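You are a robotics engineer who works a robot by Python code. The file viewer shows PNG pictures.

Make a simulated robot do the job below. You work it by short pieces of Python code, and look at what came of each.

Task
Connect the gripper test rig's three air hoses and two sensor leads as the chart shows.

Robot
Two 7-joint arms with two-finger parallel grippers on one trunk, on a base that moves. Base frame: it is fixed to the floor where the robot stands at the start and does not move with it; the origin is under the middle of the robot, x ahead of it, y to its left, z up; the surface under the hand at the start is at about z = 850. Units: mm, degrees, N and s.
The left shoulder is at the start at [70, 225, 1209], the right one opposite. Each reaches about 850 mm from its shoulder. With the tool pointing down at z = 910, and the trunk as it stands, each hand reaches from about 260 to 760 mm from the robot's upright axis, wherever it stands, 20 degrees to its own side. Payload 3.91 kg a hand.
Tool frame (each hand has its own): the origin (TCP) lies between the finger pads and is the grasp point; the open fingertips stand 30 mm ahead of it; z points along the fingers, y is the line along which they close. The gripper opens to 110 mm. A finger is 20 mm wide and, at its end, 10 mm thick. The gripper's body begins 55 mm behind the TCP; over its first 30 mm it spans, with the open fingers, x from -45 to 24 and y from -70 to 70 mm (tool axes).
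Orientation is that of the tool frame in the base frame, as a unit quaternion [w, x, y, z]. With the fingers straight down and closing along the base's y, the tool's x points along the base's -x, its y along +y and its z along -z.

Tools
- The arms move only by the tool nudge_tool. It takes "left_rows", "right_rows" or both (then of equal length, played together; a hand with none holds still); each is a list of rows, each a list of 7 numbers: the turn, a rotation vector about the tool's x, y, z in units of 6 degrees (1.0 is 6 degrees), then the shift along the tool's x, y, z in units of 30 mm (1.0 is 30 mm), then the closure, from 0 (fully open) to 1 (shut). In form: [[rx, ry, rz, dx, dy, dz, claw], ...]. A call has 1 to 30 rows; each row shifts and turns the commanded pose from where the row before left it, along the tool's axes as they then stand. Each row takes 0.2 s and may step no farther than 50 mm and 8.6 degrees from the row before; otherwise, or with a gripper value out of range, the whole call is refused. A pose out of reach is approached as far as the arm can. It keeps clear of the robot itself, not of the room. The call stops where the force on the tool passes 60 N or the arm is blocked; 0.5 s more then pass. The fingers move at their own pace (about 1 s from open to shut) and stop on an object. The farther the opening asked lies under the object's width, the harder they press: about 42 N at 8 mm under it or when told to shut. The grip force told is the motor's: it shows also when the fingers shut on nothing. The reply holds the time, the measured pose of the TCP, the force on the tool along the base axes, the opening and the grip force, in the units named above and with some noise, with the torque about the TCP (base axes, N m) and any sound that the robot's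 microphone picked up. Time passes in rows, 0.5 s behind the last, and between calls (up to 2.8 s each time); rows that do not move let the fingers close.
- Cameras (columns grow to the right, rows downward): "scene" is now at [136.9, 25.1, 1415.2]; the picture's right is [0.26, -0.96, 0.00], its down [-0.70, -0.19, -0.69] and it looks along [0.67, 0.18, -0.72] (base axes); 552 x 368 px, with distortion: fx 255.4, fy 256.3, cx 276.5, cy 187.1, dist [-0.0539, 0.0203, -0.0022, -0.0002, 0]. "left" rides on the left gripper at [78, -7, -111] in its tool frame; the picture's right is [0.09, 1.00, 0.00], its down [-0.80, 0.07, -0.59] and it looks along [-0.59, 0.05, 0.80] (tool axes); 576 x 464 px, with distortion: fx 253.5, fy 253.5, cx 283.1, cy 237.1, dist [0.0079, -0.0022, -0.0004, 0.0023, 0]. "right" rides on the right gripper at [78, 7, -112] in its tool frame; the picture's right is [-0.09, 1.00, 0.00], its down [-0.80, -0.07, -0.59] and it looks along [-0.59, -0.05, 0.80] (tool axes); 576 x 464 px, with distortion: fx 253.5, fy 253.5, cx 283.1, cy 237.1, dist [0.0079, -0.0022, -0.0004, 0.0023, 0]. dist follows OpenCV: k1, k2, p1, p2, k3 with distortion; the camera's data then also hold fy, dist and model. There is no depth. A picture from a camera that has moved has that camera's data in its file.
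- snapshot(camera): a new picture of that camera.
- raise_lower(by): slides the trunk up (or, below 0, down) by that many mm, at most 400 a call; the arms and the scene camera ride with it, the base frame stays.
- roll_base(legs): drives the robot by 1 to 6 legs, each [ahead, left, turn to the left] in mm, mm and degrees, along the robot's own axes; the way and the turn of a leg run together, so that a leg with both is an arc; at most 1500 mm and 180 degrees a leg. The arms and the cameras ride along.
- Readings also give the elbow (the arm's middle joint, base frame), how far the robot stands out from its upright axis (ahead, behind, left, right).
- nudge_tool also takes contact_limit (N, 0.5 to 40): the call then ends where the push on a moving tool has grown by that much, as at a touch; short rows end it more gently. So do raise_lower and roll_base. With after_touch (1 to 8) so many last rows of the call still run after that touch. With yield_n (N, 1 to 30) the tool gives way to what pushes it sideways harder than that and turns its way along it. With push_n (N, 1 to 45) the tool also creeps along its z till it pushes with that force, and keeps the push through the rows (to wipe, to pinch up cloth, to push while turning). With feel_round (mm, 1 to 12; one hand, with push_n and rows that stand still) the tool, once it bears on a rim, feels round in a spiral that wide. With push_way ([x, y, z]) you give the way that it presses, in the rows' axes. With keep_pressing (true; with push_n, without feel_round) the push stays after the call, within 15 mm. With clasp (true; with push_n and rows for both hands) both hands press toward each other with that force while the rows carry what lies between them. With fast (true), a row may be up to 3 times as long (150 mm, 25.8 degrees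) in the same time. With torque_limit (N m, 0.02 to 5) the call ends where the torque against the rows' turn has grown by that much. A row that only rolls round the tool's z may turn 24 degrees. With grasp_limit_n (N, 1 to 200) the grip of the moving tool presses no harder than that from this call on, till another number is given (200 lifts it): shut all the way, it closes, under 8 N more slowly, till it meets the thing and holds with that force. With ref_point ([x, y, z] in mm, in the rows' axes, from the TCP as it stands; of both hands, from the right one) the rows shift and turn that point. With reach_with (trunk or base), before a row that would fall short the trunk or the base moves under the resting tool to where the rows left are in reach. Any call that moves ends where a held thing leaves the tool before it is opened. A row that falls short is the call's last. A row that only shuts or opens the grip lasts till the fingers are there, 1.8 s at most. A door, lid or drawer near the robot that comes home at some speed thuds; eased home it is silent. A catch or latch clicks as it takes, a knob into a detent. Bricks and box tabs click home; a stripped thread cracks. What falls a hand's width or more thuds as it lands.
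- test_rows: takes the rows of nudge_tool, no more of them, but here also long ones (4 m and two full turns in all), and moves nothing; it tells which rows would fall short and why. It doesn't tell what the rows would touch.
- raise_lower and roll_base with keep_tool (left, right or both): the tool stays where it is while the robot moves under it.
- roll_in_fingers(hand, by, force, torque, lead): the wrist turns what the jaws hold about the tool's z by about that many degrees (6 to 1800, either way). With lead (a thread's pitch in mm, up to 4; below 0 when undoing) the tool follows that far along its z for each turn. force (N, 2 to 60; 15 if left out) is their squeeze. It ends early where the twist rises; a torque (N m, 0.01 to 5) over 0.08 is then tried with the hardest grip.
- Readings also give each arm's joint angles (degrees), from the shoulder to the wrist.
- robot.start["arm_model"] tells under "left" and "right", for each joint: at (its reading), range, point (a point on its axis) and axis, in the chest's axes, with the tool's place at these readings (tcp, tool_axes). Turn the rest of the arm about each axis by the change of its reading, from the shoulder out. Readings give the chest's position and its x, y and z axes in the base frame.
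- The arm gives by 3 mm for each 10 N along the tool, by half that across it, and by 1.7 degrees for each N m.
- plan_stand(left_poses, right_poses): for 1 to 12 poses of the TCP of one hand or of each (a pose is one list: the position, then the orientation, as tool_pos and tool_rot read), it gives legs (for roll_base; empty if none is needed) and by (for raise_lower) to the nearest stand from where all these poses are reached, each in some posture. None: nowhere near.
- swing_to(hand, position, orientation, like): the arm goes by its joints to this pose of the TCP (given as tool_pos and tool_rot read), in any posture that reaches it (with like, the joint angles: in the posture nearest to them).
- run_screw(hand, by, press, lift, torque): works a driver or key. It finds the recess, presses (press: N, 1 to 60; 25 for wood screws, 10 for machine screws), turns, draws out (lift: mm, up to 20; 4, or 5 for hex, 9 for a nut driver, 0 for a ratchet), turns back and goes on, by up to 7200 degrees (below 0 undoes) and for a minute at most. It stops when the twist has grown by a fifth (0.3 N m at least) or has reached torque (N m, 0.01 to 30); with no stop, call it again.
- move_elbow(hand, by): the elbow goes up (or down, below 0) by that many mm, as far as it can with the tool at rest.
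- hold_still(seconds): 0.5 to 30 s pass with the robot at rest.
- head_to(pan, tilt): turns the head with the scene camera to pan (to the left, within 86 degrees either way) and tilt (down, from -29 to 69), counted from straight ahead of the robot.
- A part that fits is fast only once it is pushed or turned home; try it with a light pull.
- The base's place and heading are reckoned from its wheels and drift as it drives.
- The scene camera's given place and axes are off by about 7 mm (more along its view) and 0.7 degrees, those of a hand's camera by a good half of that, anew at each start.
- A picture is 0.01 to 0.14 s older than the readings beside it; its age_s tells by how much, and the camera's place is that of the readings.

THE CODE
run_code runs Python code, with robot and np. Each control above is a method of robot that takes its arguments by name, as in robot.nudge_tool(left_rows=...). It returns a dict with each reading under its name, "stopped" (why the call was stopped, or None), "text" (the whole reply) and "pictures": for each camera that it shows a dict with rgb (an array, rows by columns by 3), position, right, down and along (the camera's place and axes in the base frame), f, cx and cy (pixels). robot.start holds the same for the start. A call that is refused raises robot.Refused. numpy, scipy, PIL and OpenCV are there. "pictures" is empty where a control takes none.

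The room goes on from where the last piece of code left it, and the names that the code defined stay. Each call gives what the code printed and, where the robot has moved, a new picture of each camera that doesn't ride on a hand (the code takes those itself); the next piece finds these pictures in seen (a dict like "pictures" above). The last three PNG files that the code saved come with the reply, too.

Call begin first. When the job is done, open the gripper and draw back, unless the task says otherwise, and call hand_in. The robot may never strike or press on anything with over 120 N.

Request:
begin()

```text
The code runs in /workdir/runs/start0.
time: 0.0
left_tool_pos: [375.9, 383.8, 1223.4]
left_tool_rot: [-0.001, 0.0, 1.0, -0.001]
left_force: [-0.4, 0.4, 0.2]
left_ft_torque: [-0.01, 0.03, -0.02]
left_grip_width: 109.8
left_finger_force: 0.0
left_joint angles: [4.1, 144.9, 9.7, 105.6, -83.8, 56.1, 111.8]
left_elbow: [72.5, 394.8, 1455.7]
right_tool_pos: [374.8, 30.6, 1292.9]
right_tool_rot: [0.0, 0.0, 1.0, -0.001]
right_force: [-0.2, 0.3, 0.4]
right_ft_torque: [0.03, -0.01, 0.04]
right_grip_width: 110.3
right_finger_force: 0.0
right_joint angles: [162.6, -2.0, -116.7, 81.7, -83.8, 75.2, 158.7]
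right_elbow: [170.2, -197.8, 1493.1]
trunk travel left (down, up): [-704.0, 236.0]
robot x, y, heading: [-0.7, 2.0, -0.1]
stands out: [424.0, 265.0, 472.0, 285.0]
chest position: [3.1, 2.8, 1208.4]
chest axes: [[1.0, 0.0, -0.0028], [0.0, 1.0, -0.0017], [0.0028, 0.0017, 1.0]]
head pan, tilt: [15.2, 46.1]
at 0 s; pictures: scene
```

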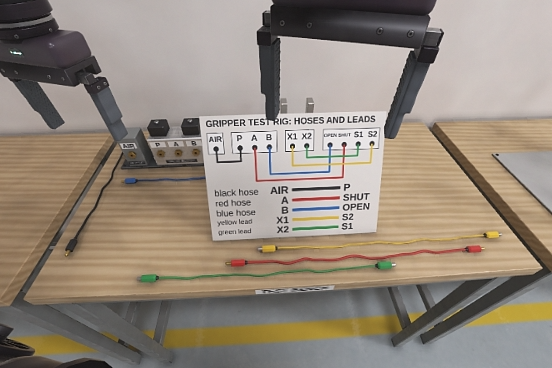

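```python
import cv2, json
from PIL import Image
def save(p, name, scale=2, crop=None):
    im = Image.fromarray(p['rgb'])
    if crop: im = im.crop(crop)
    im = im.resize((int(im.width*scale), int(im.height*scale)), Image.LANCZOS)
    im.save(name)
print(robot.start.keys())
print({k:v for k,v in robot.start.items() if k not in ('pictures','text')})
P={}
for c in ['scene','left','right']:
    r=robot.snapshot(camera=c)
    P[c]=r['pictures'][c]
    print({k:v for k,v in P[c].items() if k!='rgb'})
    save(P[c], c+'.png', 2)
```

```text
dict_keys(['stopped', 'text', 'time', 'left_tool_pos', 'left_tool_rot', 'left_force', 'left_ft_torque', 'left_grip_width', 'left_finger_force', 'left_joint angles', 'left_elbow', 'right_tool_pos', 'right_tool_rot', 'right_force', 'right_ft_torque', 'right_grip_width', 'right_finger_force', 'right_joint angles', 'right_elbow', 'trunk travel left (down, up)', 'robot x, y, heading', 'stands out', 'chest position', 'chest axes', 'head pan, tilt', 'pictures', 'arm_model'])
{'stopped': None, 'time': 0.0, 'left_tool_pos': [375.9, 383.8, 1223.4], 'left_tool_rot': [-0.001, 0.0, 1.0, -0.001], 'left_force': [-0.4, 0.4, 0.2], 'left_ft_torque': [-0.01, 0.03, -0.02], 'left_grip_width': 109.8, 'left_finger_force': 0.0, 'left_joint angles': [4.1, 144.9, 9.7, 105.6, -83.8, 56.1, 111.8], 'left_elbow': [72.5, 394.8, 1455.7], 'right_tool_pos': [374.8, 30.6, 1292.9], 'right_tool_rot': [0.0, 0.0, 1.0, -0.001], 'right_force': [-0.2, 0.3, 0.4], 'right_ft_torque': [0.03, -0.01, 0.04], 'right_grip_width': 110.3, 'right_finger_force': 0.0, 'right_joint angles': [162.6, -2.0, -116.7, 81.7, -83.8, 75.2, 158.7], 'right_elbow': [170.2, -197.8, 1493.1], 'trunk travel left (down, up)': [-704.0, 236.0], 'robot x, y, heading': [-0.7, 2.0, -0.1], 'stands out': [424.0, 265.0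, 472.0, 285.0], 'chest position': [3.1, 2.8, 1208.4], 'chest axes': [[1.0, 0.0, -0.0028], [0.0, 1.0, -0.0017], [0.0028, 0.0017, 1.0]], 'head pan, tilt': [15.2, 46.1], 'arm_model': {'left': {'at': [4.1, 144.9, 9.66, 105.58, -83.84, 56.12, 111.82], 'range': [[-66.0, 170.0], [-23.0, 147.0], [-147.0, 147.0], [2.0, 144.0], [-84.0, 84.0], [-115.0, 115.0], [-172.0, 172.0]], 'point': [[66.7, 152.9, 0.6], [66.7, 222.9, 0.8], [61.2, 274.5, 74.3], [68.0, 392.2, 249.2], [344.6, 320.9, 249.8], [367.9, 378.8, 208.2], [368.2, 378.9, 153.2]], 'axis': [[0.0, -1.0, -0.0017], [0.9972, -0.0001, 0.0743], [0.0608, -0.5736, -0.8169], [0.2094, 0.8075, -0.5514], [-0.2036, -0.5156, -0.8323], [-0.9284, 0.3716, -0.0031], [-0.0043, -0.0024, 1.0]], 'slides': [False, False, False, False, False, False, False], 'tcp': [368.7, 379.2, 18.2], 'tool_axes': [[-1.0, -0.0001, -0.0043], [-0.0001, 1.0, 0.0024], [0.0043, 0.0024, -1.0]]}, 'right': {'at': [162.6, -2.03, -116.69, 81.75, -83.8, 75.24, 158.74], 'range': [[-66.0, 170.0], [-23.0, 147.0], [-147.0, 147.0], [2.0, 144.0], [-84.0, 84.0], [-115.0, 115.0], [-172.0, 172.0]], 'point': [[66.7, -157.1, 0.1], [66.7, -227.1, 0.0], [93.3, -224.1, 85.9], [163.9, -199.1, 283.1], [299.1, 52.3, 295.8], [366.7, 26.1, 277.0], [367.0, 26.2, 222.0]], 'axis': [[0.0, -1.0, -0.0017], [0.9551, 0.0005, -0.2964], [0.2962, 0.0338, 0.9545], [-0.858, 0.4485, 0.2504], [0.2329, -0.0947, 0.9679], [0.3624, 0.932, 0.004], [0.0047, 0.0024, -1.0]], 'slides': [False, False, False, False, False, False, False], 'tcp': [367.6, 26.5, 87.0], 'tool_axes': [[-1.0, -0.0001, -0.0047], [-0.0001, 1.0, 0.0024], [0.0047, 0.0024, -1.0]]}}}
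{'position': array([ 136.9,   25.1, 1415.2]), 'right': array([ 0.2626, -0.9649,  0.001 ]), 'down': array([-0.6977, -0.1905, -0.6906]), 'along': array([ 0.6666,  0.1807, -0.7232]), 'f': 255.4, 'cx': 276.5, 'cy': 187.1, 'fy': 256.3, 'dist': array([-0.0539,  0.0203, -0.0022, -0.0002,  0.    ]), 'model': 'radial', 'age_s': 0.025}
{'position': array([ 296.1,  375.5, 1335.4]), 'right': array([-0.0881,  0.9961, -0.0016]), 'down': array([0.8011, 0.0718, 0.5942]), 'along': array([ 0.5921,  0.0511, -0.8043]), 'f': 253.5, 'cx': 283.1, 'cy': 237.1, 'fy': 253.5, 'dist': array([ 0.0079, -0.0022, -0.0004,  0.0023,  0.    ]), 'model': 'radial', 'age_s': 0.044}
{'position': array([ 296.9,   37.6, 1405.6]), 'right': array([ 0.0889,  0.996 , -0.0018]), 'down': array([ 0.8015, -0.0704,  0.5938]), 'along': array([ 0.5913, -0.0542, -0.8046]), 'f': 253.5, 'cx': 283.1, 'cy': 237.1, 'fy': 253.5, 'dist': array([ 0.0079, -0.0022, -0.0004,  0.0023,  0.    ]), 'model': 'radial', 'age_s': 0.045}
at 0 s; pictures: scene.png, left.png, right.png
```

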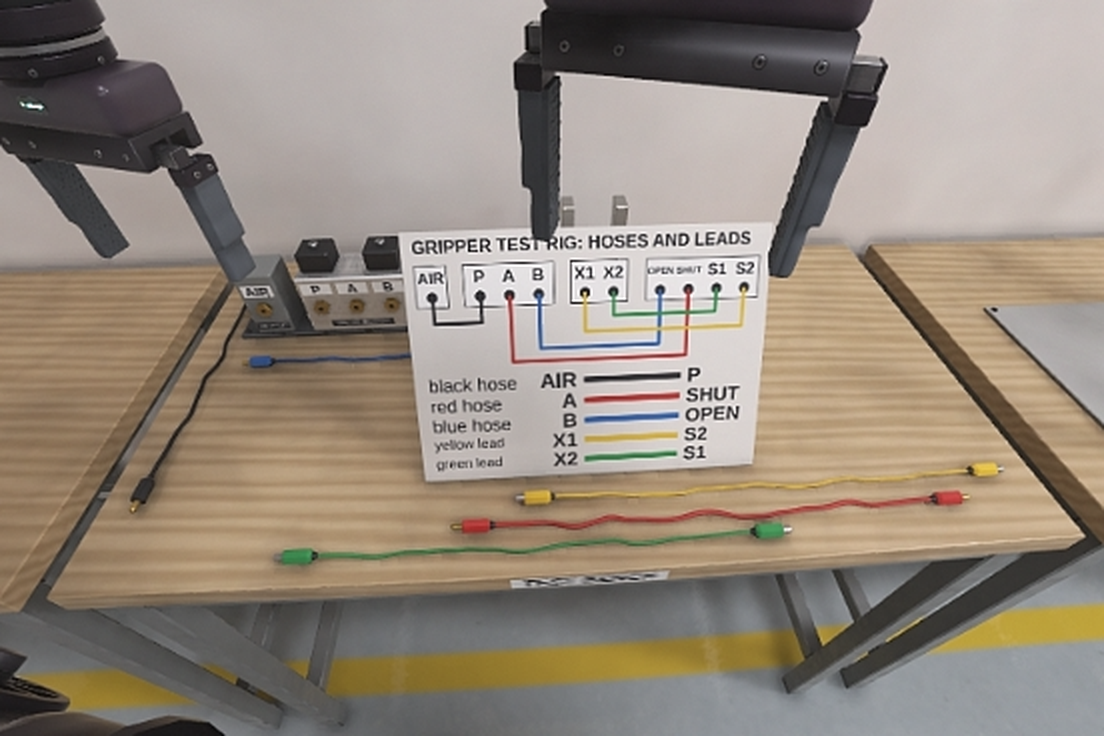

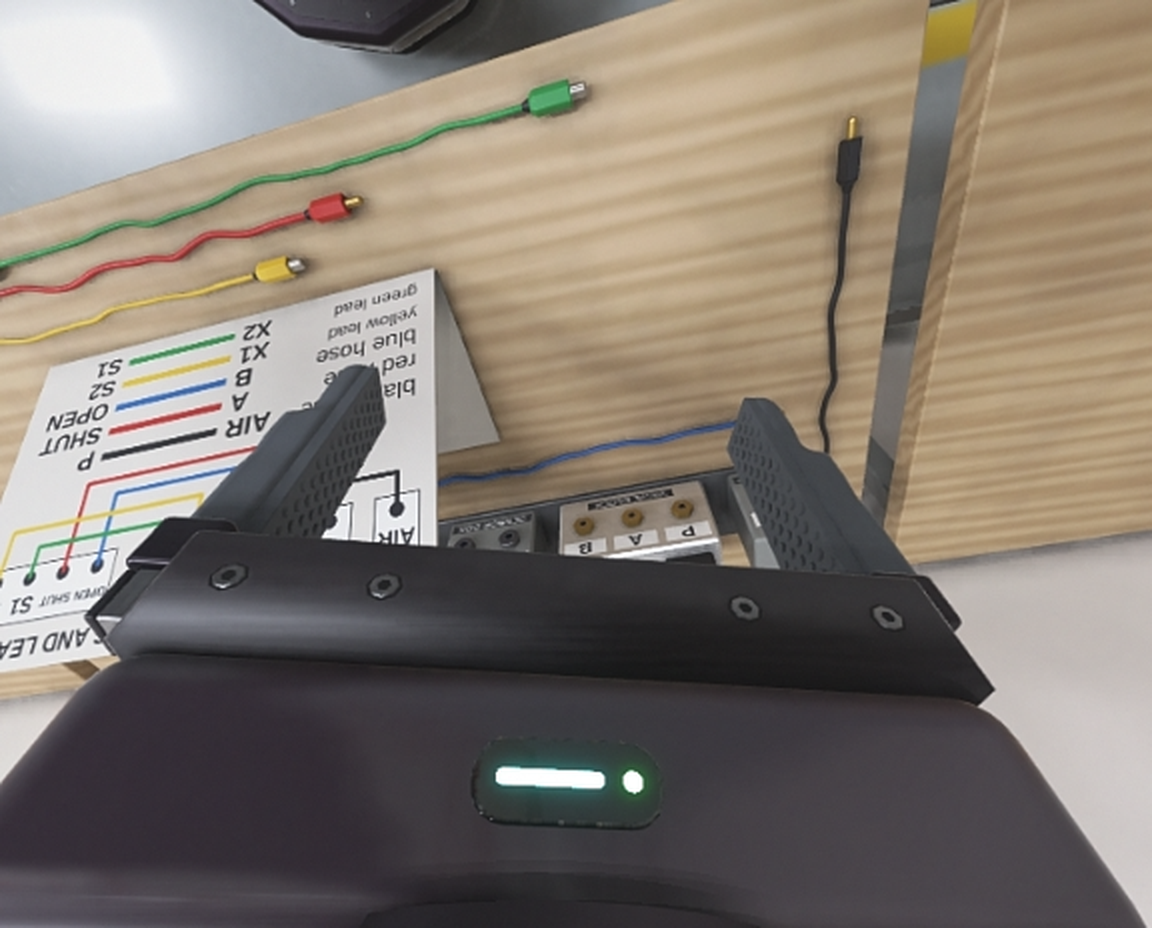

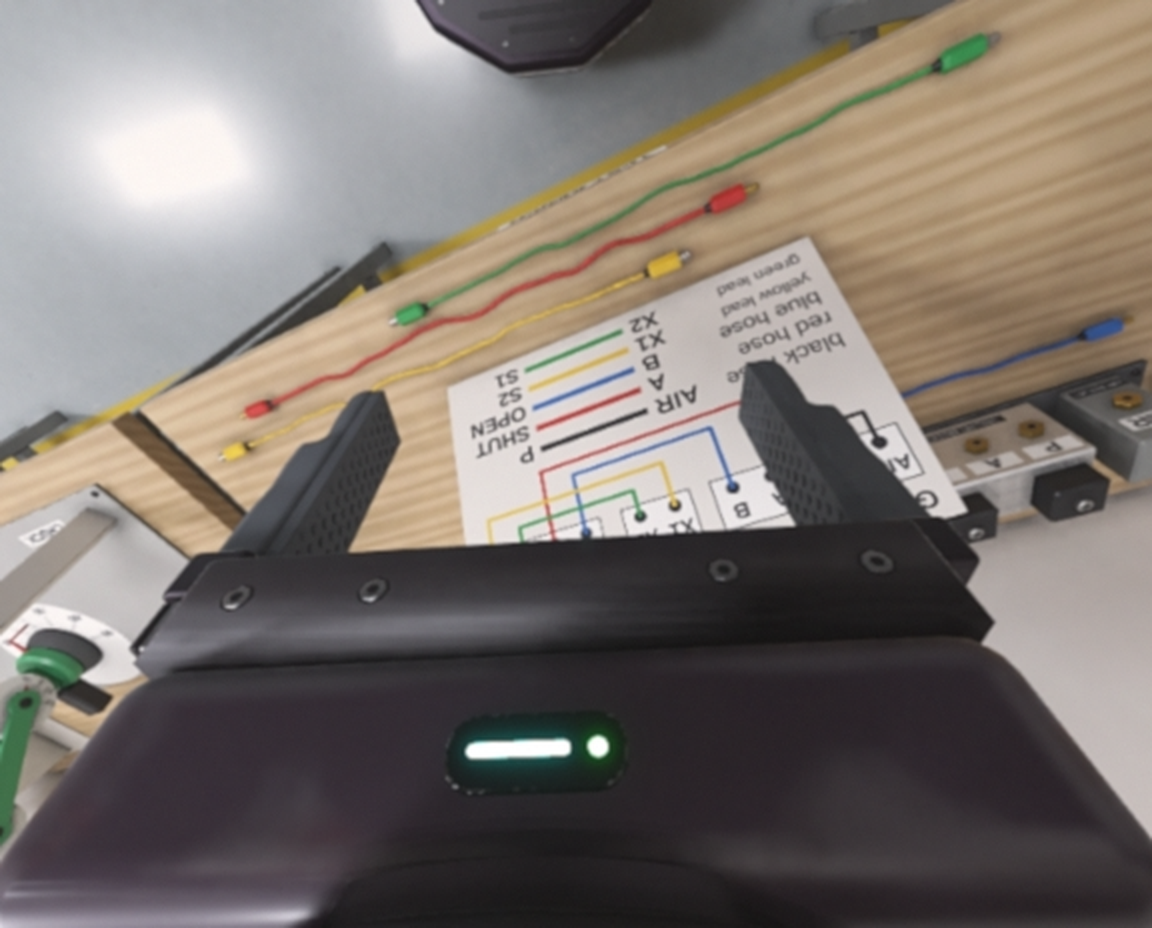

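```python
from scipy.spatial.transform import Rotation as Rot
np.set_printoptions(precision=1, suppress=True, linewidth=150)
def K(p): return np.array([[p['f'],0,p['cx']],[0,p.get('fy',p['f']),p['cy']],[0,0,1.]])
def Rc(p):
    M=np.array([p['right'],p['down'],p['along']],float).T
    u,s,vt=np.linalg.svd(M); return u@vt
def ray(p,u,v):
    x=cv2.undistortPoints(np.array([[[u,v]]],float),K(p),np.array(p['dist'],float))[0,0]
    d=Rc(p)@np.array([x[0],x[1],1.]); return np.array(p['position'],float), d/np.linalg.norm(d)
def onz(p,u,v,z):
    o,d=ray(p,u,v); return o+d*(z-o[2])/d[2]
def onplane(p,u,v,p0,n):
    o,d=ray(p,u,v); return o+d*((np.array(p0)-o)@n)/(d@n)
def proj(p,X):
    X=np.atleast_2d(np.array(X,float))
    Xc=(X-np.array(p['position']))@Rc(p)
    uv,_=cv2.projectPoints(Xc,np.zeros(3),np.zeros(3),K(p),np.array(p['dist'],float))
    return uv[:,0,:].squeeze()
def tri(obs):
    A=np.zeros((3,3));b=np.zeros(3);rs=[]
    for p,u,v in obs:
        o,d=ray(p,u,v);M=np.eye(3)-np.outer(d,d);A+=M;b+=M@o;rs.append((o,M))
    X=np.linalg.solve(A,b)
    return X,[round(float(np.linalg.norm(M@(X-o))),1) for o,M in rs]
S,L,R_=P['scene'],P['left'],P['right']
def t2(*obs): return tri([(p,u/2-0.25,v/2-0.25) for p,u,v in obs])
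print('green L',t2((S,296,556),(L,549,98),(R_,964,52)))
print('green R',t2((S,770,530),(R_,410,314)))
print('red L',t2((S,476,526),(L,327,208),(R_,727,198)))
print('red R',t2((S,946,498),(R_,258,409)))
print('yel L',t2((S,537,497),(L,273,270),(R_,664,264)))
print('yel R',t2((S,985,469),(R_,236,452)))
print('blue L',t2((S,261,362),(R_,1103,329)))
print('black near',t2((S,143,490),(L,849,160)))
print('chart BL',t2((S,426,481),(L,434,269),(R_,808,237)))
print('chart BR',t2((S,753,463),(L,51,367),(R_,448,387)))
print('chart TL',t2((S,399,233),(R_,966,515)))
print('chart AIR dot',t2((S,432,298),(L,397,509),(R_,879,442)))
print('P',t2((S,321,307),(L,682,509),(R_,1031,429)))
print('A',t2((S,357,305),(L,632,517),(R_,976,445)))
print('B',t2((S,392,304),(L,583,525)))
print('AIR',t2((S,264,310),(R_,1127,401)))
for n,uv in dict(FL=(48,600),FR=(1085,540),BL=(228,268),BR=(850,245)).items(): print(n,onz(S,uv[0]/2,uv[1]/2,850))
print(onz(L,499/2,441/2,850))
```

```text
green L (array([295.7, 362.1, 868.1]), [4.5, 1.6, 3.3])
green R (array([ 462.4, -144. ,  875.7]), [0.0, 0.0])
red L (array([385.2, 182.7, 865.3]), [3.0, 0.7, 2.9])
red R (array([ 555.3, -351.4,  880.8]), [0.1, 0.1])
yel L (array([439.7, 125.2, 865.9]), [2.6, 0.6, 2.9])
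yel R (array([ 613.2, -409.7,  879.4]), [1.8, 1.8])
blue L (array([556. , 611.3, 854.6]), [4.0, 4.0])
black near (array([313.9, 595.8, 873.7]), [2.2, 2.2])
chart BL (array([427.8, 266.9, 860.4]), [3.0, 0.4, 2.9])
chart BR (array([ 559.4, -127.6,  860.1]), [3.5, 1.7, 2.6])
chart TL (array([ 580.1,  321.4, 1111.1]), [4.0, 4.0])
chart AIR dot (array([ 543.5,  273.9, 1056.9]), [4.3, 0.7, 4.2])
P (array([639.4, 530.6, 916.4]), [5.5, 0.5, 5.0])
A (array([656.7, 478.4, 916.4]), [5.2, 0.9, 4.9])
B (array([664.7, 424.9, 926.1]), [1.1, 1.1])
AIR (array([623.6, 634.3, 900.3]), [4.3, 4.3])
FL [178.  612.8 850. ]
FR [ 559.  -523.6  850. ]
BL [764.9 852.2 850. ]
BR [1172.5 -328.9  850. ]
[613.5 326.1 850. ]
at 0 s; pictures: none, as the robot has not moved
```

```python
ST={'r':robot.start}
CL={'left':0.0,'right':0.0}
def q2R(q): return Rot.from_quat([q[1],q[2],q[3],q[0]]).as_matrix()
def R2q(R):
    x,y,z,w=Rot.from_matrix(R).as_quat(); return [float(w),float(x),float(y),float(z)]
def upd(r):
    if 'left_tool_pos' in r: ST['r']=r
    return r
def pose(h):
    r=ST['r']; return np.array(r[h+'_tool_pos'],float), q2R(r[h+'_tool_rot'])
def snap(c):
    r=upd(robot.snapshot(camera=c)); p=r['pictures'][c]
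    p['rd']={k:v for k,v in r.items() if k not in('pictures','text')}
    return p
def mkrows(p0,R0,p1,R1,claw,step=30,astep=6,nmin=1):
    rv=Rot.from_matrix(R0.T@R1).as_rotvec(); ang=np.degrees(np.linalg.norm(rv))
    n=int(max(nmin,np.ceil(np.linalg.norm(p1-p0)/step),np.ceil(ang/astep)))
    rows=[];Rk=R0.copy();dR=Rot.from_rotvec(rv/n).as_matrix()
    for i in range(n):
        d=Rk.T@((p1-p0)/n)
        rows.append([float(a) for a in np.degrees(rv/n)/6]+[float(a) for a in d/30]+[float(claw)])
        Rk=Rk@dR
    return rows
def show(h,r=None):
    r=r or ST['r']
    p,R=np.array(r[h+'_tool_pos']),q2R(r[h+'_tool_rot'])
    print(h,'pos',p,'z',np.round(R[:,2],2).tolist(),'x',np.round(R[:,0],2).tolist(),'F',r[h+'_force'],'w',r[h+'_grip_width'],'ff',r[h+'_finger_force'],'stop',r.get('stopped'))
def move(h,p1=None,R1=None,claw=None,step=30,astep=6,quiet=False,**kw):
    p0,R0=pose(h)
    p1=p0 if p1 is None else np.array(p1,float); R1=R0 if R1 is None else R1
    if claw is not None: CL[h]=claw
    rows=mkrows(p0,R0,p1,R1,CL[h],step,astep)
    for i in range(0,len(rows),30):
        r=upd(robot.nudge_tool(**{h+'_rows':rows[i:i+30]},**kw))
        if r['stopped']: break
    if not quiet: show(h)
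    return r
def test(h,p1,R1,p0=None,R0=None):
    a,b=pose(h)
    rows=mkrows(a,b,np.array(p1,float),R1,CL[h],step=45,astep=8)
    if len(rows)>30: rows=mkrows(a,b,np.array(p1,float),R1,CL[h],step=100,astep=16)
    r=robot.test_rows(**{h+'_rows':rows}); print(r['text']); return r
RD=np.array([[-1,0,0],[0,1,0],[0,0,-1.]])
def Rz(a): return Rot.from_euler('z',a,degrees=True).as_matrix()
def Ry(a): return Rot.from_euler('y',a,degrees=True).as_matrix()
def Rx(a): return Rot.from_euler('x',a,degrees=True).as_matrix()
R1=Rz(0)@Ry(15)@RD
test('left',[560,400,1250],R1)
```

```text
left hand would fall short: row 1, 2, 3, 4, 5 (row 1: joint 2, 5 at its end (1 is at the shoulder); short by 22.0 mm and 2.0 degrees; another posture of the arm reaches the last pose; with reach_with the robot looks for a place from which the rows are in reach)
at 0 s; pictures: scene
```

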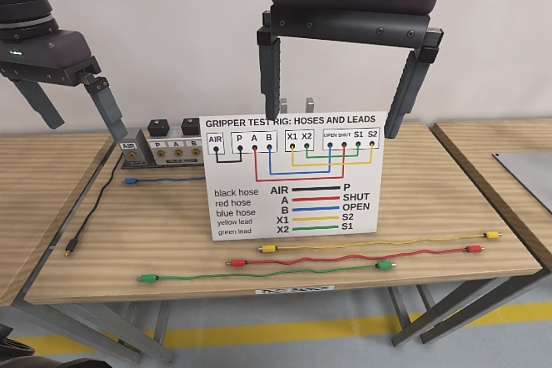

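```python
AM=robot.start['arm_model']
def fk_chest(h,q,all_=False):
    m=AM[h];T=np.eye(4);pts=[]
    for i in range(7):
        a=np.array(m['axis'][i]);a=a/np.linalg.norm(a);p=np.array(m['point'][i])
        pts.append((T@np.r_[p,1])[:3])
        Rj=Rot.from_rotvec(a*np.radians(q[i]-m['at'][i])).as_matrix()
        Tj=np.eye(4);Tj[:3,:3]=Rj;Tj[:3,3]=p-Rj@p
        T=T@Tj
    P_=(T@np.r_[m['tcp'],1])[:3];R=T[:3,:3]@np.array(m['tool_axes']).T
    return (P_,R,pts) if all_ else (P_,R)
def chest():
    r=ST['r'];return np.array(r['chest position']),np.array(r['chest axes']).T
r=upd(robot.raise_lower(by=200));print(r['text'])
for h in('left','right'):
    c,Cx=chest();p,R=fk_chest(h,r[h+'_joint angles']);print(c+Cx@p,pose(h)[0])
```

```text
time: 3.0
left_tool_pos: [377.7, 383.0, 1420.7]
left_tool_rot: [-0.001, 0.0, 1.0, -0.002]
left_force: [0.6, -0.4, 0.1]
left_ft_torque: [0.0, 0.02, 0.0]
left_grip_width: 109.8
left_finger_force: 0.1
left_joint angles: [4.1, 145.0, 9.5, 105.6, -83.8, 56.3, 111.7]
left_elbow: [70.2, 393.2, 1658.1]
right_tool_pos: [375.4, 31.8, 1493.5]
right_tool_rot: [-0.001, 0.0, 1.0, -0.001]
right_force: [-0.2, -0.4, -0.2]
right_ft_torque: [0.01, 0.01, -0.02]
right_grip_width: 110.3
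right_finger_force: 0.1
right_joint angles: [162.9, -2.4, -117.1, 81.5, -83.8, 75.7, 158.3]
right_elbow: [163.3, -195.3, 1691.8]
trunk travel left (down, up): [-904.0, 36.0]
robot x, y, heading: [-0.7, 2.0, -0.1]
stands out: [425.0, 265.0, 472.0, 284.0]
chest position: [3.0, 3.4, 1407.1]
chest axes: [[1.0, 0.0, -0.003], [0.0, 1.0, -0.0019], [0.003, 0.0019, 1.0]]
head pan, tilt: [15.2, 46.1]
[ 371.2  382.7 1423.2] [ 377.7  383.  1420.7]
[ 370.8   30.4 1493.7] [ 375.4   31.8 1493.5]
at 3 s; pictures: scene
```

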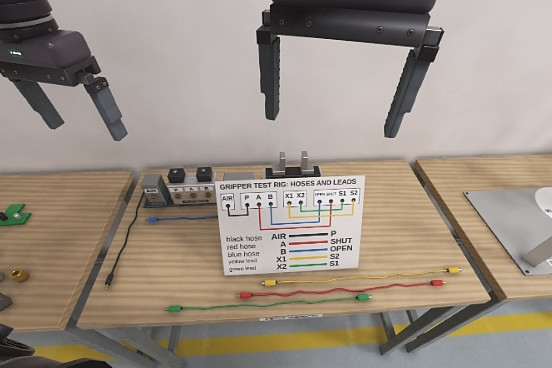

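```python
r=upd(robot.roll_base(legs=[[0,0,18.5],[20,150,0]]));print(r['text'])
r=upd(robot.head_to(pan=0,tilt=50))
S=snap('scene');save(S,'scene.png',2)
```

```text
time: 6.2
left_tool_pos: [203.4, 631.4, 1423.3]
left_tool_rot: [-0.001, -0.163, 0.987, -0.004]
left_force: [0.7, 0.2, 0.1]
left_ft_torque: [0.01, 0.0, 0.04]
left_grip_width: 109.8
left_finger_force: 0.0
left_joint angles: [4.1, 145.0, 9.6, 105.5, -83.8, 56.3, 111.7]
left_elbow: [-86.3, 543.5, 1657.3]
right_tool_pos: [316.7, 297.4, 1494.5]
right_tool_rot: [-0.001, -0.162, 0.987, -0.002]
right_force: [0.4, -0.1, -0.5]
right_ft_torque: [0.02, 0.02, 0.02]
right_grip_width: 110.3
right_finger_force: 0.0
right_joint angles: [162.9, -2.3, -117.1, 81.6, -83.9, 75.7, 158.3]
right_elbow: [192.7, 13.5, 1688.9]
trunk travel left (down, up): [-903.0, 37.0]
robot x, y, heading: [-26.3, 147.0, 18.7]
stands out: [425.0, 265.0, 475.0, 282.0]
chest position: [-26.1, 152.4, 1408.2]
chest axes: [[0.9474, 0.32, -0.003], [-0.32, 0.9474, -0.0035], [0.0018, 0.0043, 1.0]]
head pan, tilt: [15.2, 46.1]
at 7 s; pictures: scene, scene.png
```

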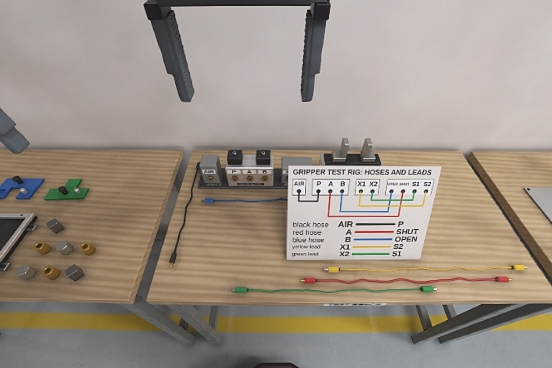

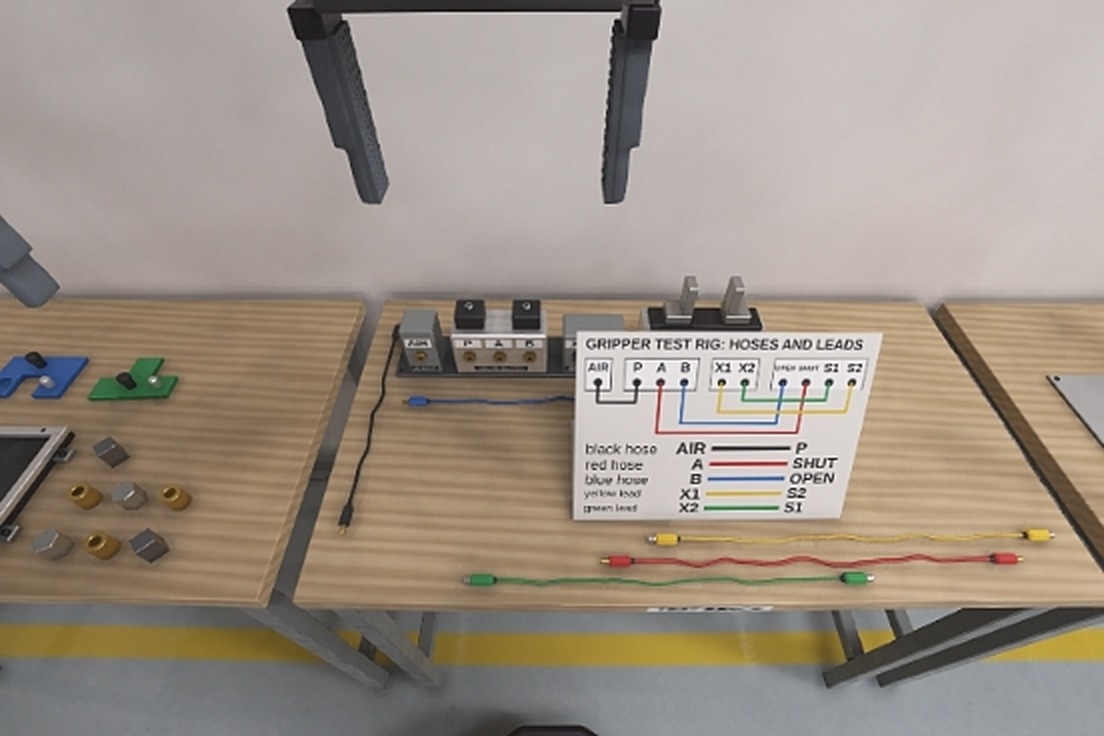

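```python
TH=18.5; TB=Rz(TH)   # bench->base
def pose(h,r=None):
    r=r or ST['r']; return TB.T@np.array(r[h+'_tool_pos'],float), TB.T@q2R(r[h+'_tool_rot'])
def conv(p):
    p=dict(p)
    for k in('position','right','down','along'): p[k]=TB.T@np.array(p[k],float)
    return p
def snap(c):
    r=upd(robot.snapshot(camera=c)); p=conv(r['pictures'][c])
    p['rd']={k:v for k,v in r.items() if k not in('pictures','text')}; p['cam']=c
    return p
def force(h,r=None):
    r=r or ST['r']; return TB.T@np.array(r[h+'_force'],float)
def show(h,r=None):
    r=r or ST['r']
    p,R=pose(h,r)
    print(h,'pos',p,'z',np.round(R[:,2],2).tolist(),'x',np.round(R[:,0],2).tolist(),'F',force(h,r),'w',r[h+'_grip_width'],'ff',r[h+'_finger_force'],'q',np.round(r[h+'_joint angles']).astype(int).tolist(),'stop',r.get('stopped'))
    for ln in r['text'].split('\n'):
        if any(s in ln.lower() for s in('sound','click','thud','short','heard')): print('   >>',ln)
def chest():
    r=ST['r'];return TB.T@np.array(r['chest position']),TB.T@np.array(r['chest axes']).T
def swing(h,p,R,like=None):
    kw={} if like is None else {'like':[float(a) for a in like]}
    r=upd(robot.swing_to(hand=h,position=[float(a) for a in TB@np.array(p,float)],orientation=R2q(TB@R),**kw));show(h);return r
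from scipy.optimize import least_squares
def ik(h,p,R,q0=None,ch=None,w=0.02):
    c,Cx=ch or chest()
    pc=Cx.T@(np.array(p,float)-c);Rc_=Cx.T@R
    rg=np.array(AM[h]['range']);q0=np.array(ST['r'][h+'_joint angles'] if q0 is None else q0,float)
    mid=rg.mean(1);half=(rg[:,1]-rg[:,0])/2
    def f(q):
        a,b=fk_chest(h,q)
        return np.r_[a-pc,np.degrees(Rot.from_matrix(b.T@Rc_).as_rotvec())*3,((q-mid)/half)**3*w*30]
    s=least_squares(f,np.clip(q0,rg[:,0]+.1,rg[:,1]-.1),bounds=(rg[:,0],rg[:,1]))
    return s.x,np.linalg.norm(s.fun[:6]),np.min(np.minimum(s.x-rg[:,0],rg[:,1]-s.x))
show('left');show('right');print(chest())
R1=Rz(-35)@Ry(10)@RD
test('left',[600,280,1200],R1)
print(ik('left',[600,280,1200],R1))
```

```text
left pos [ 393.1  531.4 1423.2] z [-0.0, -0.0, -1.0] x [-1.0, -0.0, 0.0] F [ 0.2  0.  -0.1] w 109.8 ff 0.0 q [4, 145, 10, 106, -84, 56, 112] stop None
right pos [ 394.5  179.2 1494. ] z [-0.0, -0.0, -1.0] x [-1.0, -0.0, 0.0] F [-0.5  0.4  0.4] w 110.3 ff 0.1 q [163, -2, -117, 82, -84, 76, 158] stop None
(array([  23.3,  149. , 1407.5]), array([[ 1., -0.,  0.],
       [ 0.,  1.,  0.],
       [-0., -0.,  1.]]))
left hand would fall short: row 6, 7, 8, 9 (row 6: joint 2, 5 at its end (1 is at the shoulder); short by 39.0 mm and 4.0 degrees; another posture of the arm reaches the last pose; with reach_with the robot looks for a place from which the rows are in reach)
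(array([-66. , 147. ,  64.8,  88.4, -70. ,  20.7, 111.2]), np.float64(65.16489683180514), np.float64(3.467448550509289e-11))
at 7 s; pictures: scene
```

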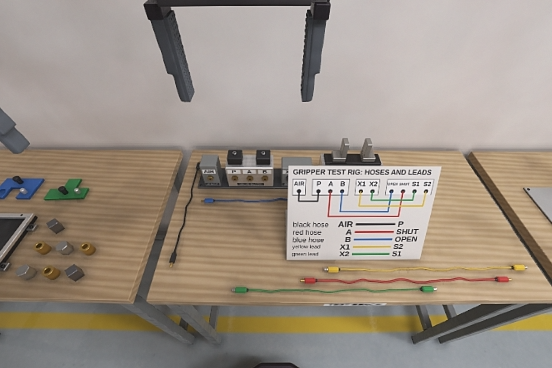

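```python
rng=np.random.default_rng(0)
def iks(h,p,R,n=20,ch=None,pr=True):
    rg=np.array(AM[h]['range']);out=[]
    for i in range(n):
        q0=rg[:,0]+(rg[:,1]-rg[:,0])*(0.15+0.7*rng.random(7))
        q,e,m=ik(h,p,R,q0,ch)
        if e<2 and not any(np.abs(q-o[0]).max()<10 for o in out): out.append((q,m))
    out.sort(key=lambda o:-o[1])
    c,Cx=ch or chest()
    if pr:
        for q,m in out: print(h,np.round(q).astype(int).tolist(),'margin %.0f'%m,'elbow',c+Cx@fk_chest(h,q,True)[2][3])
    return out
o=iks('left',[600,280,1200],R1);print()
o=iks('left',[500,350,1000],RD);print()
o=iks('right',[500,-50,1000],RD);print()
o=iks('right',[500,-50,1250],RD);print()
```

```text
left [117, 1, -141, 61, -71, 50, 106] margin 6 elbow [ 363.6  367.9 1530.6]

left [84, 40, -109, 91, -68, -5, 140] margin 16 elbow [ 329.1  550.4 1375. ]
left [9, 5, -11, 97, 23, -106, -11] margin 9 elbow [ 154.7  392.2 1115. ]

right [84, 39, -108, 91, -68, -5, 141] margin 16 elbow [ 332.5 -253.3 1374.7]
right [9, 5, -12, 97, 23, -106, -11] margin 9 elbow [ 155.5  -97.4 1114.7]

right [132, 36, -127, 104, -73, 30, 151] margin 11 elbow [ 284.6 -242.4 1567.9]
right [-44, 146, 48, 105, -68, 32, 153] margin 1 elbow [ 278.7 -233.8 1582.8]
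at 7 s; pictures: none, as the robot has not moved
```

```python
Ra=Rz(-20)@Ry(-10)@RD
o=iks('left',[480,450,1300],Ra)
r=swing('left',[480,450,1300],Ra,like=o[0][0] if o[0][0][1]<90 else [125,35,-125,100,-70,30,140])
print(r['text'])
L=snap('left');save(L,'left.png',2)
```

```text
left [-18, 132, 27, 113, -64, 32, 121] margin 15 elbow [ 170.9  590.7 1597.3]
left [145, 59, -129, 111, -82, 23, 116] margin 2 elbow [ 194.1  622.7 1536.4]
left [159, -17, 146, 116, 43, 38, 165] margin 1 elbow [ 209.7  297.1 1672.7]
left pos [ 480.5  448.9 1299.8] z [0.16, -0.06, -0.98] x [-0.93, 0.34, -0.17] F [-0.5  0.1  0.7] w 109.8 ff 0.1 q [151, 57, -136, 112, -78, 25, 118] stop None
time: 13.6
left_tool_pos: [313.2, 578.2, 1299.8]
left_tool_rot: [0.087, 0.013, 0.996, -0.001]
left_force: [-0.5, -0.1, 0.7]
left_ft_torque: [0.0, 0.01, 0.0]
left_grip_width: 109.8
left_finger_force: 0.1
left_joint angles: [150.8, 57.4, -135.9, 112.5, -77.8, 25.2, 117.6]
left_elbow: [-19.2, 645.1, 1552.3]
right_tool_pos: [317.6, 295.5, 1493.9]
right_tool_rot: [-0.001, -0.162, 0.987, -0.001]
right_force: [-1.0, -0.3, 0.1]
right_ft_torque: [0.01, -0.01, 0.03]
right_grip_width: 110.3
right_finger_force: 0.1
right_joint angles: [163.2, -2.5, -117.4, 81.5, -83.6, 76.1, 158.4]
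right_elbow: [188.9, 14.4, 1691.3]
trunk travel left (down, up): [-903.0, 37.0]
robot x, y, heading: [-26.2, 146.9, 18.6]
stands out: [499.0, 265.0, 553.0, 285.0]
chest position: [-24.2, 149.9, 1407.5]
chest axes: [[0.9475, 0.3197, -0.0032], [-0.3197, 0.9475, -0.0017], [0.0025, 0.0027, 1.0]]
head pan, tilt: [0.1, 49.9]
at 14 s; pictures: scene, left.png
```

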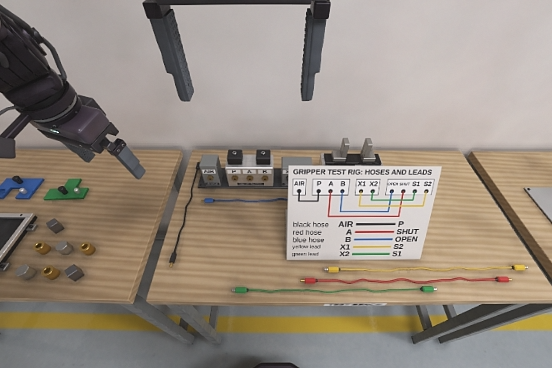

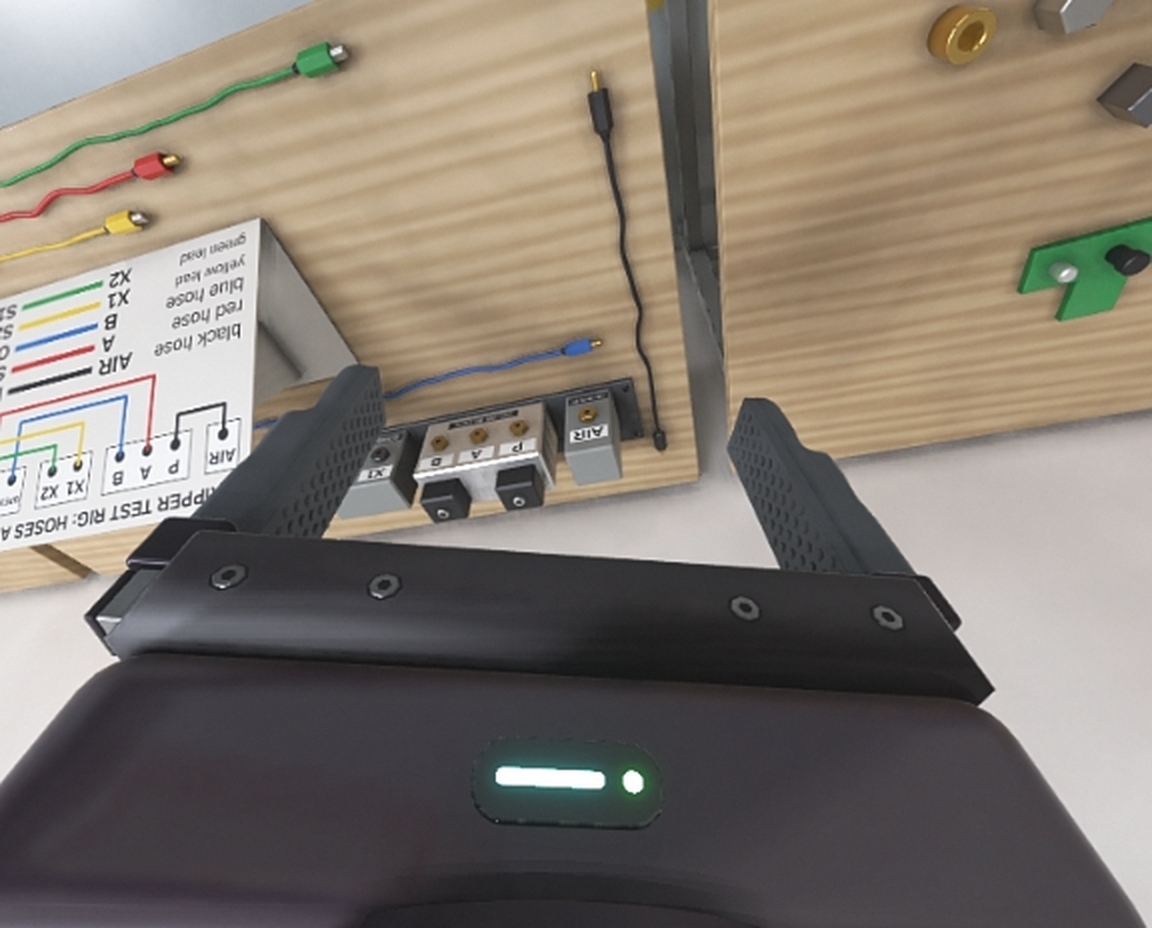

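```python
L1=L
Rb=Rz(-55)@Ry(-15)@RD
o=iks('left',[620,330,1090],Rb)
test('left',[620,330,1090],Rb)
```

```text
left [93, 36, -107, 76, -61, 9, 77] margin 23 elbow [ 344.1  534.5 1413.1]
left [30, -5, -1, 82, 31, -105, -81] margin 10 elbow [ 259.4  345.  1160.4]
left [113, -20, 147, 78, 51, 16, 158] margin 0 elbow [ 360.8  281.5 1502.8]
every row is in reach
at 14 s; pictures: scene
```

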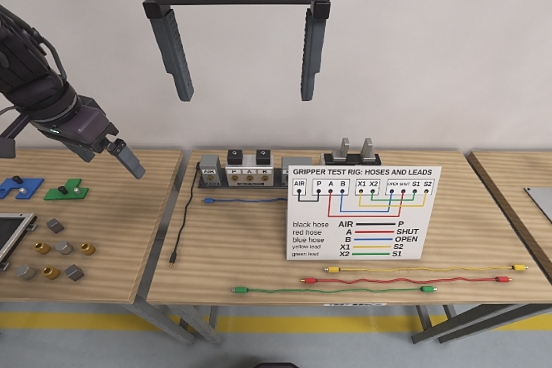

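```python
Rb=Rz(-55)@Ry(-5)@RD
move('left',[620,300,1090],Rb)
L2=snap('left')
def saveR(p,name,scale=2,crop=None):
    im=Image.fromarray(p['rgb'])
    if crop: im=im.crop(crop)
    im=im.resize((int(im.width*scale),int(im.height*scale)),Image.LANCZOS); im.save(name)
save(L2,'left.png',2)
```

```text
left pos [ 619.   300.7 1089.3] z [0.05, -0.07, -1.0] x [-0.57, 0.81, -0.09] F [-0.5 -0.2  0.5] w 109.8 ff 0.0 q [103, 21, -126, 71, -58, 21, 89] stop None
at 17 s; pictures: scene, left.png
```

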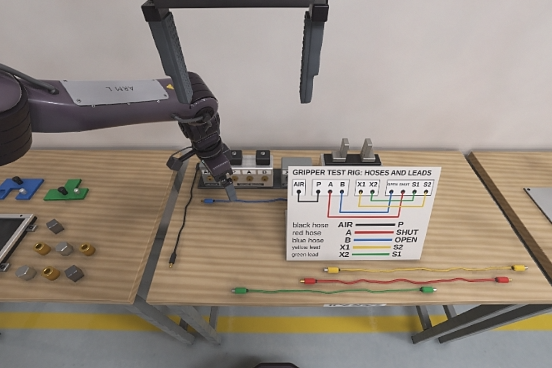

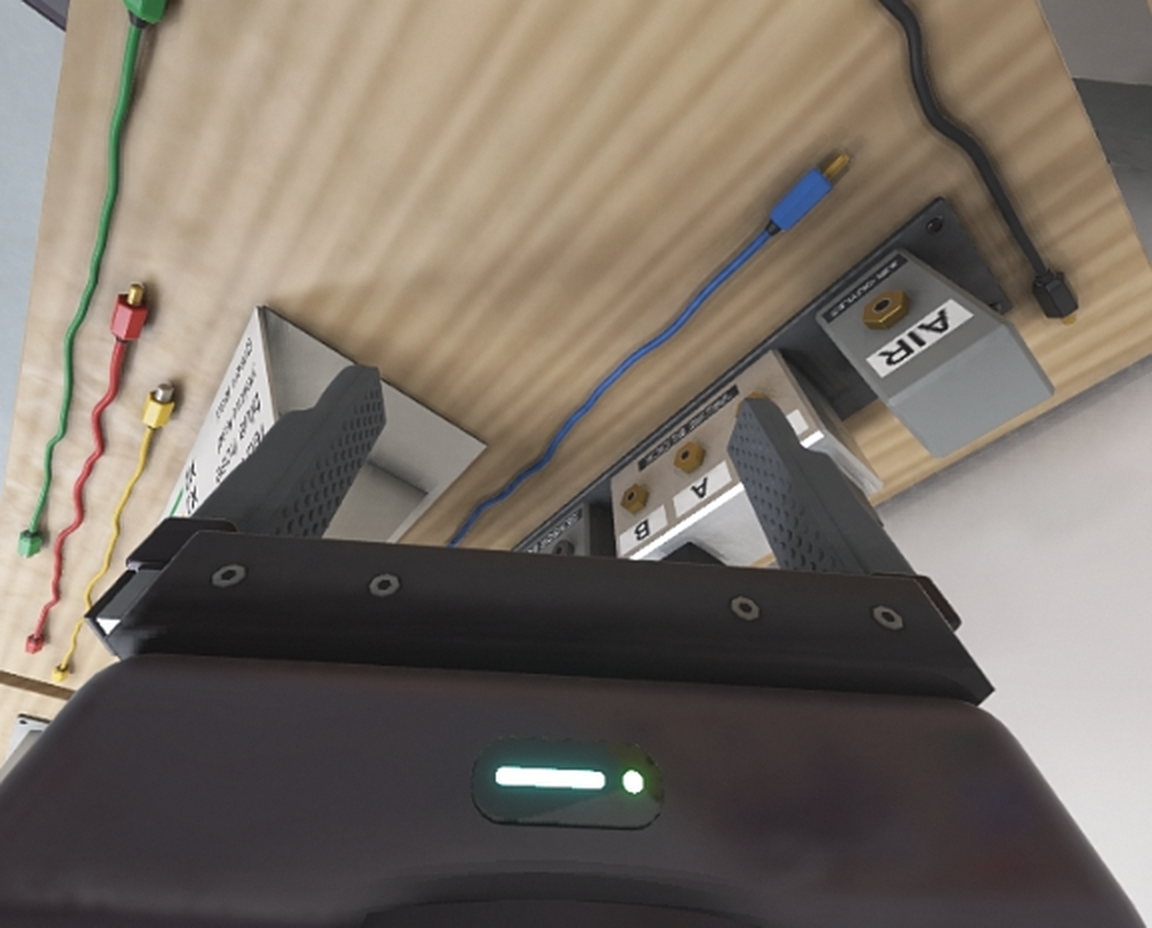

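```python
Rb=Rz(-72)@Ry(-45)@RD
o=iks('left',[690,230,1070],Rb)
r=test('left',[690,230,1070],Rb)
if 'every row' in r['text']:
    move('left',[690,230,1070],Rb)
    L3=snap('left');save(L3,'left.png',2)
```

```text
left [73, 26, -86, 51, -47, 24, 46] margin 37 elbow [ 358.2  485.  1331.6]
left [49, -5, 28, 38, -70, -67, -20] margin 14 elbow [ 330.1  357.8 1228.2]
left [89, -10, 137, 38, 71, -8, 162] margin 10 elbow [ 388.7  335.3 1387.3]
every row is in reach
left pos [ 690.8  231.7 1070.8] z [0.22, -0.67, -0.71] x [-0.22, 0.67, -0.71] F [ 0.4  0.6 -0.2] w 109.8 ff 0.1 q [85, 27, -114, 59, -24, 32, 68] stop None
at 19 s; pictures: scene, left.png
```

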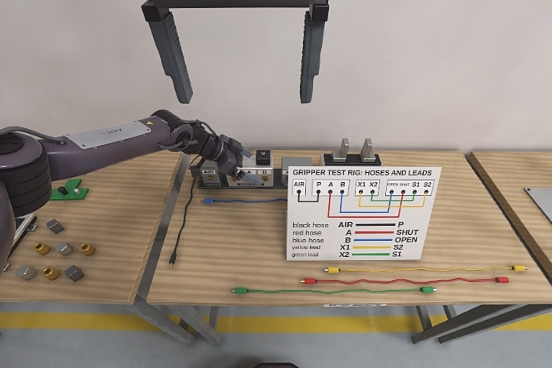

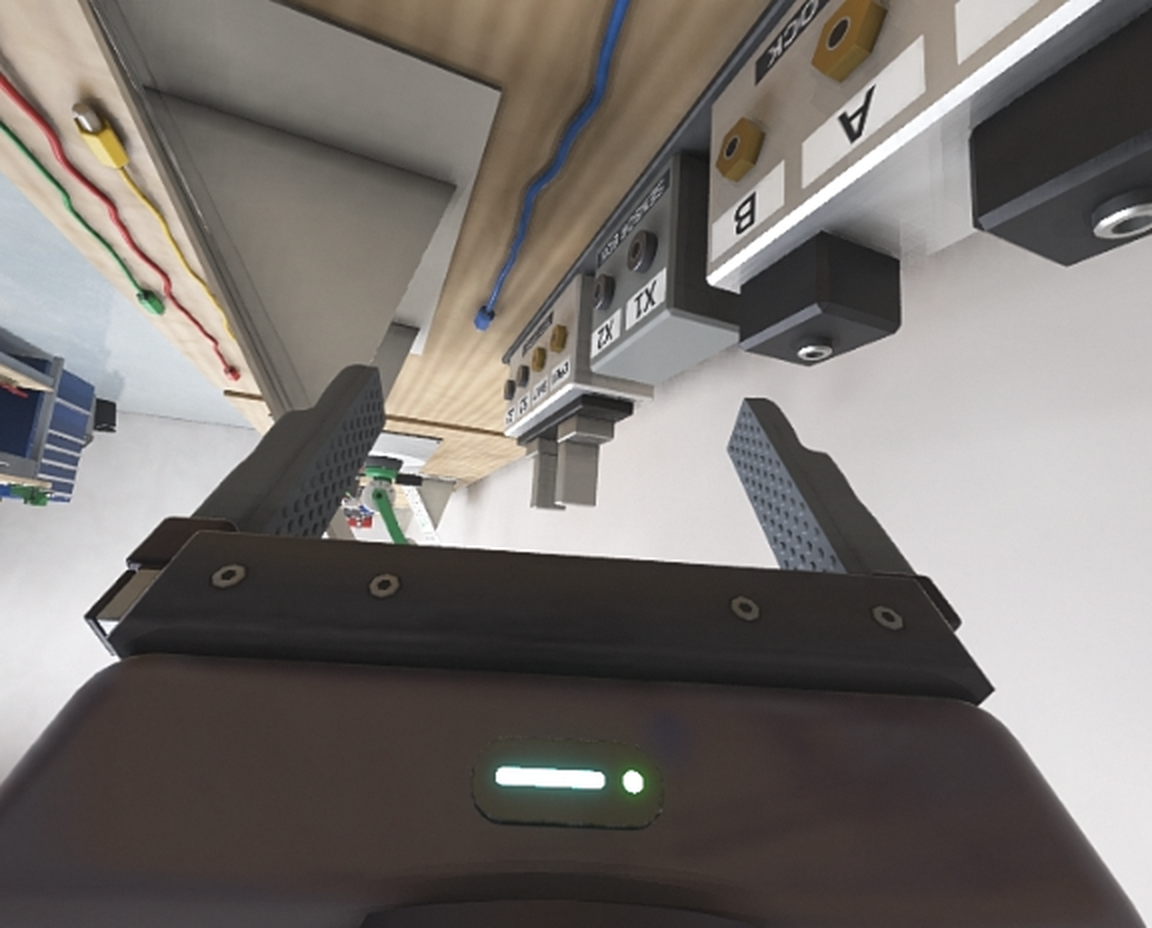

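```python
S1_=conv(S) if 'rd' not in S else S
print('AIR',t2((L1,588,414),(L2,882,306),(S1_,421,356)))
print('P',t2((L1,518,427),(S1_,469,356)))
print('A',t2((L1,478,435),(L2,686,456),(L3,839,32)))
print('B',t2((L1,439,442),(L2,632,497),(L3,731,149)))
print('X1',t2((L1,379,454),(L3,636,251),(L2,563,549)))
print('foot BL',t2((L1,360,366),(L2,487,444),(L3,500,92)))
print('foot FL',t2((L1,260,218),(L2,260,306)))
print('gusset back',t2((L1,302,374),(L2,428,495),(L3,456,187)))
print('blue L tip',t2((L1,603,342),(L2,846,156)))
print('blue L rear',t2((L1,561,351),(L2,771,231)))
print('black far',t2((L1,660,439),(L2,1054,296)))
def z2(p,u,v,z): return onz(p,u/2-.25,v/2-.25,z)
def pl2(p,u,v,x): return onplane(p,u/2-.25,v/2-.25,[x,0,0],np.array([1.,0,0]))
print('blue R',z2(L3,484,319,861), 'foot BR',z2(L3,419,353,853))
for n,uv in dict(X1=(636,251),X2=(598,291),OPEN=(556,339),SHUT=(536,359),S1=(521,376),S2=(508,388)).items(): print(n,pl2(L3,*uv,775))
save(L3,'a.png',5,(230,100,360,270))
```

```text
AIR (array([ 451.7,  415.9, 1264.9]), [51.4, 70.9, 78.9])
P (array([ 484.3,  413.8, 1197.2]), [48.5, 48.5])
A (array([775.2, 246.3, 911.9]), [0.8, 0.5, 0.4])
B (array([772. , 194.1, 915.7]), [0.2, 0.4, 0.4])
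X1 (array([774.1, 106.8, 912.7]), [2.1, 1.1, 3.1])
foot BL (array([683.1, 109.4, 843.2]), [2.0, 2.4, 2.5])
foot FL (array([490.7, 113.6, 850.1]), [0.9, 0.9])
gusset back (array([672. ,  31.3, 850.6]), [3.1, 1.7, 1.7])
blue L tip (array([715.3, 425. , 860.2]), [0.1, 0.1])
blue L rear (array([713.7, 374.2, 864.1]), [1.4, 1.4])
black far (array([891.5, 470.4, 859.6]), [0.9, 0.9])
blue R [ 730.6 -141.1  861. ] foot BR [ 678.9 -296.4  853. ]
X1 [775.  104.4 912.4]
X2 [775.   50.  911.8]
OPEN [775.  -34.8 914.5]
SHUT [775.  -90.5 913.2]
S1 [ 775.  -141.1  914.4]
S2 [ 775.  -194.7  912. ]
at 19 s; pictures: a.png
```

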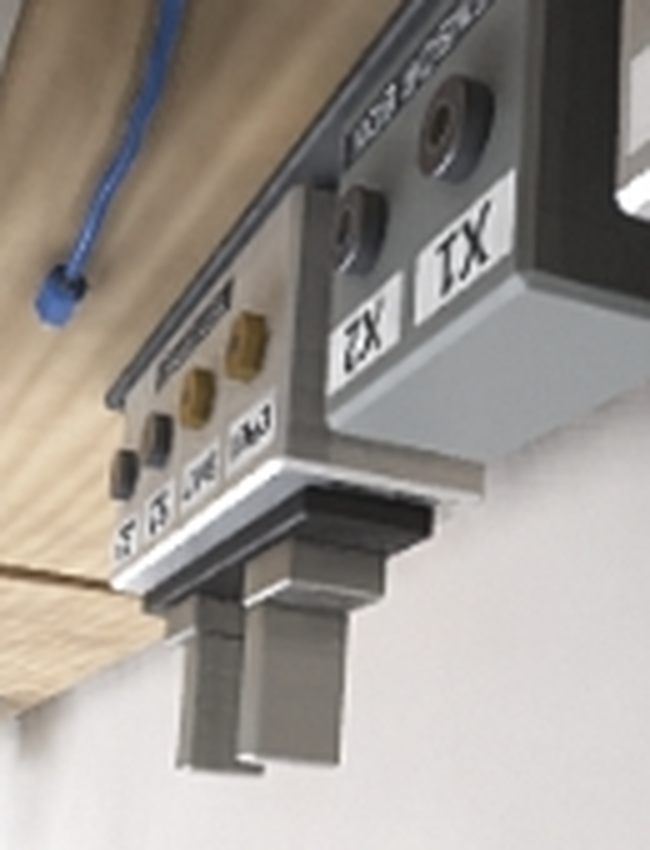

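```python
S1_=conv(S)
print('AIR',t2((L1,588,414),(L2,882,306),(S1_,421,356)))
print('P',t2((L1,518,427),(S1_,469,356)))
S0=conv(P['scene']);L0=conv(P['left']);R0_=conv(P['right'])
print('TL',t2((S0,399,233),(R0_,966,515),(S1_,576,331)))
print('TR',t2((S0,773,222),(S1_,884,333)))
print('BL',t2((S0,426,481),(L0,434,269),(R0_,808,237),(S1_,573,519)))
print('BR',t2((S0,753,463),(L0,51,367),(R0_,448,387),(S1_,840,518)))
move('left',[600,300,1250],Rz(-50)@Ry(-25)@RD)
L4=snap('left');save(L4,'left.png',2)
```

```text
AIR (array([769.6, 391.5, 922.7]), [1.5, 3.0, 3.2])
P (array([768.7, 304.3, 925.2]), [2.6, 2.6])
TL (array([ 651.9,  120.8, 1111.1]), [4.0, 4.0, 0.3])
TR (array([ 637.4, -296.2, 1124.2]), [1.0, 1.0])
BL (array([491. , 118.2, 859.9]), [2.3, 1.2, 3.6, 2.4])
BR (array([ 490.3, -299. ,  860.4]), [2.9, 2.2, 3.1, 1.9])
left pos [ 598.6  299.6 1250.4] z [0.27, -0.33, -0.91] x [-0.58, 0.69, -0.43] F [-0.4  0.3 -0.4] w 109.8 ff 0.1 q [116, 44, -111, 95, -59, 17, 96] stop None
at 22 s; pictures: scene, left.png
```

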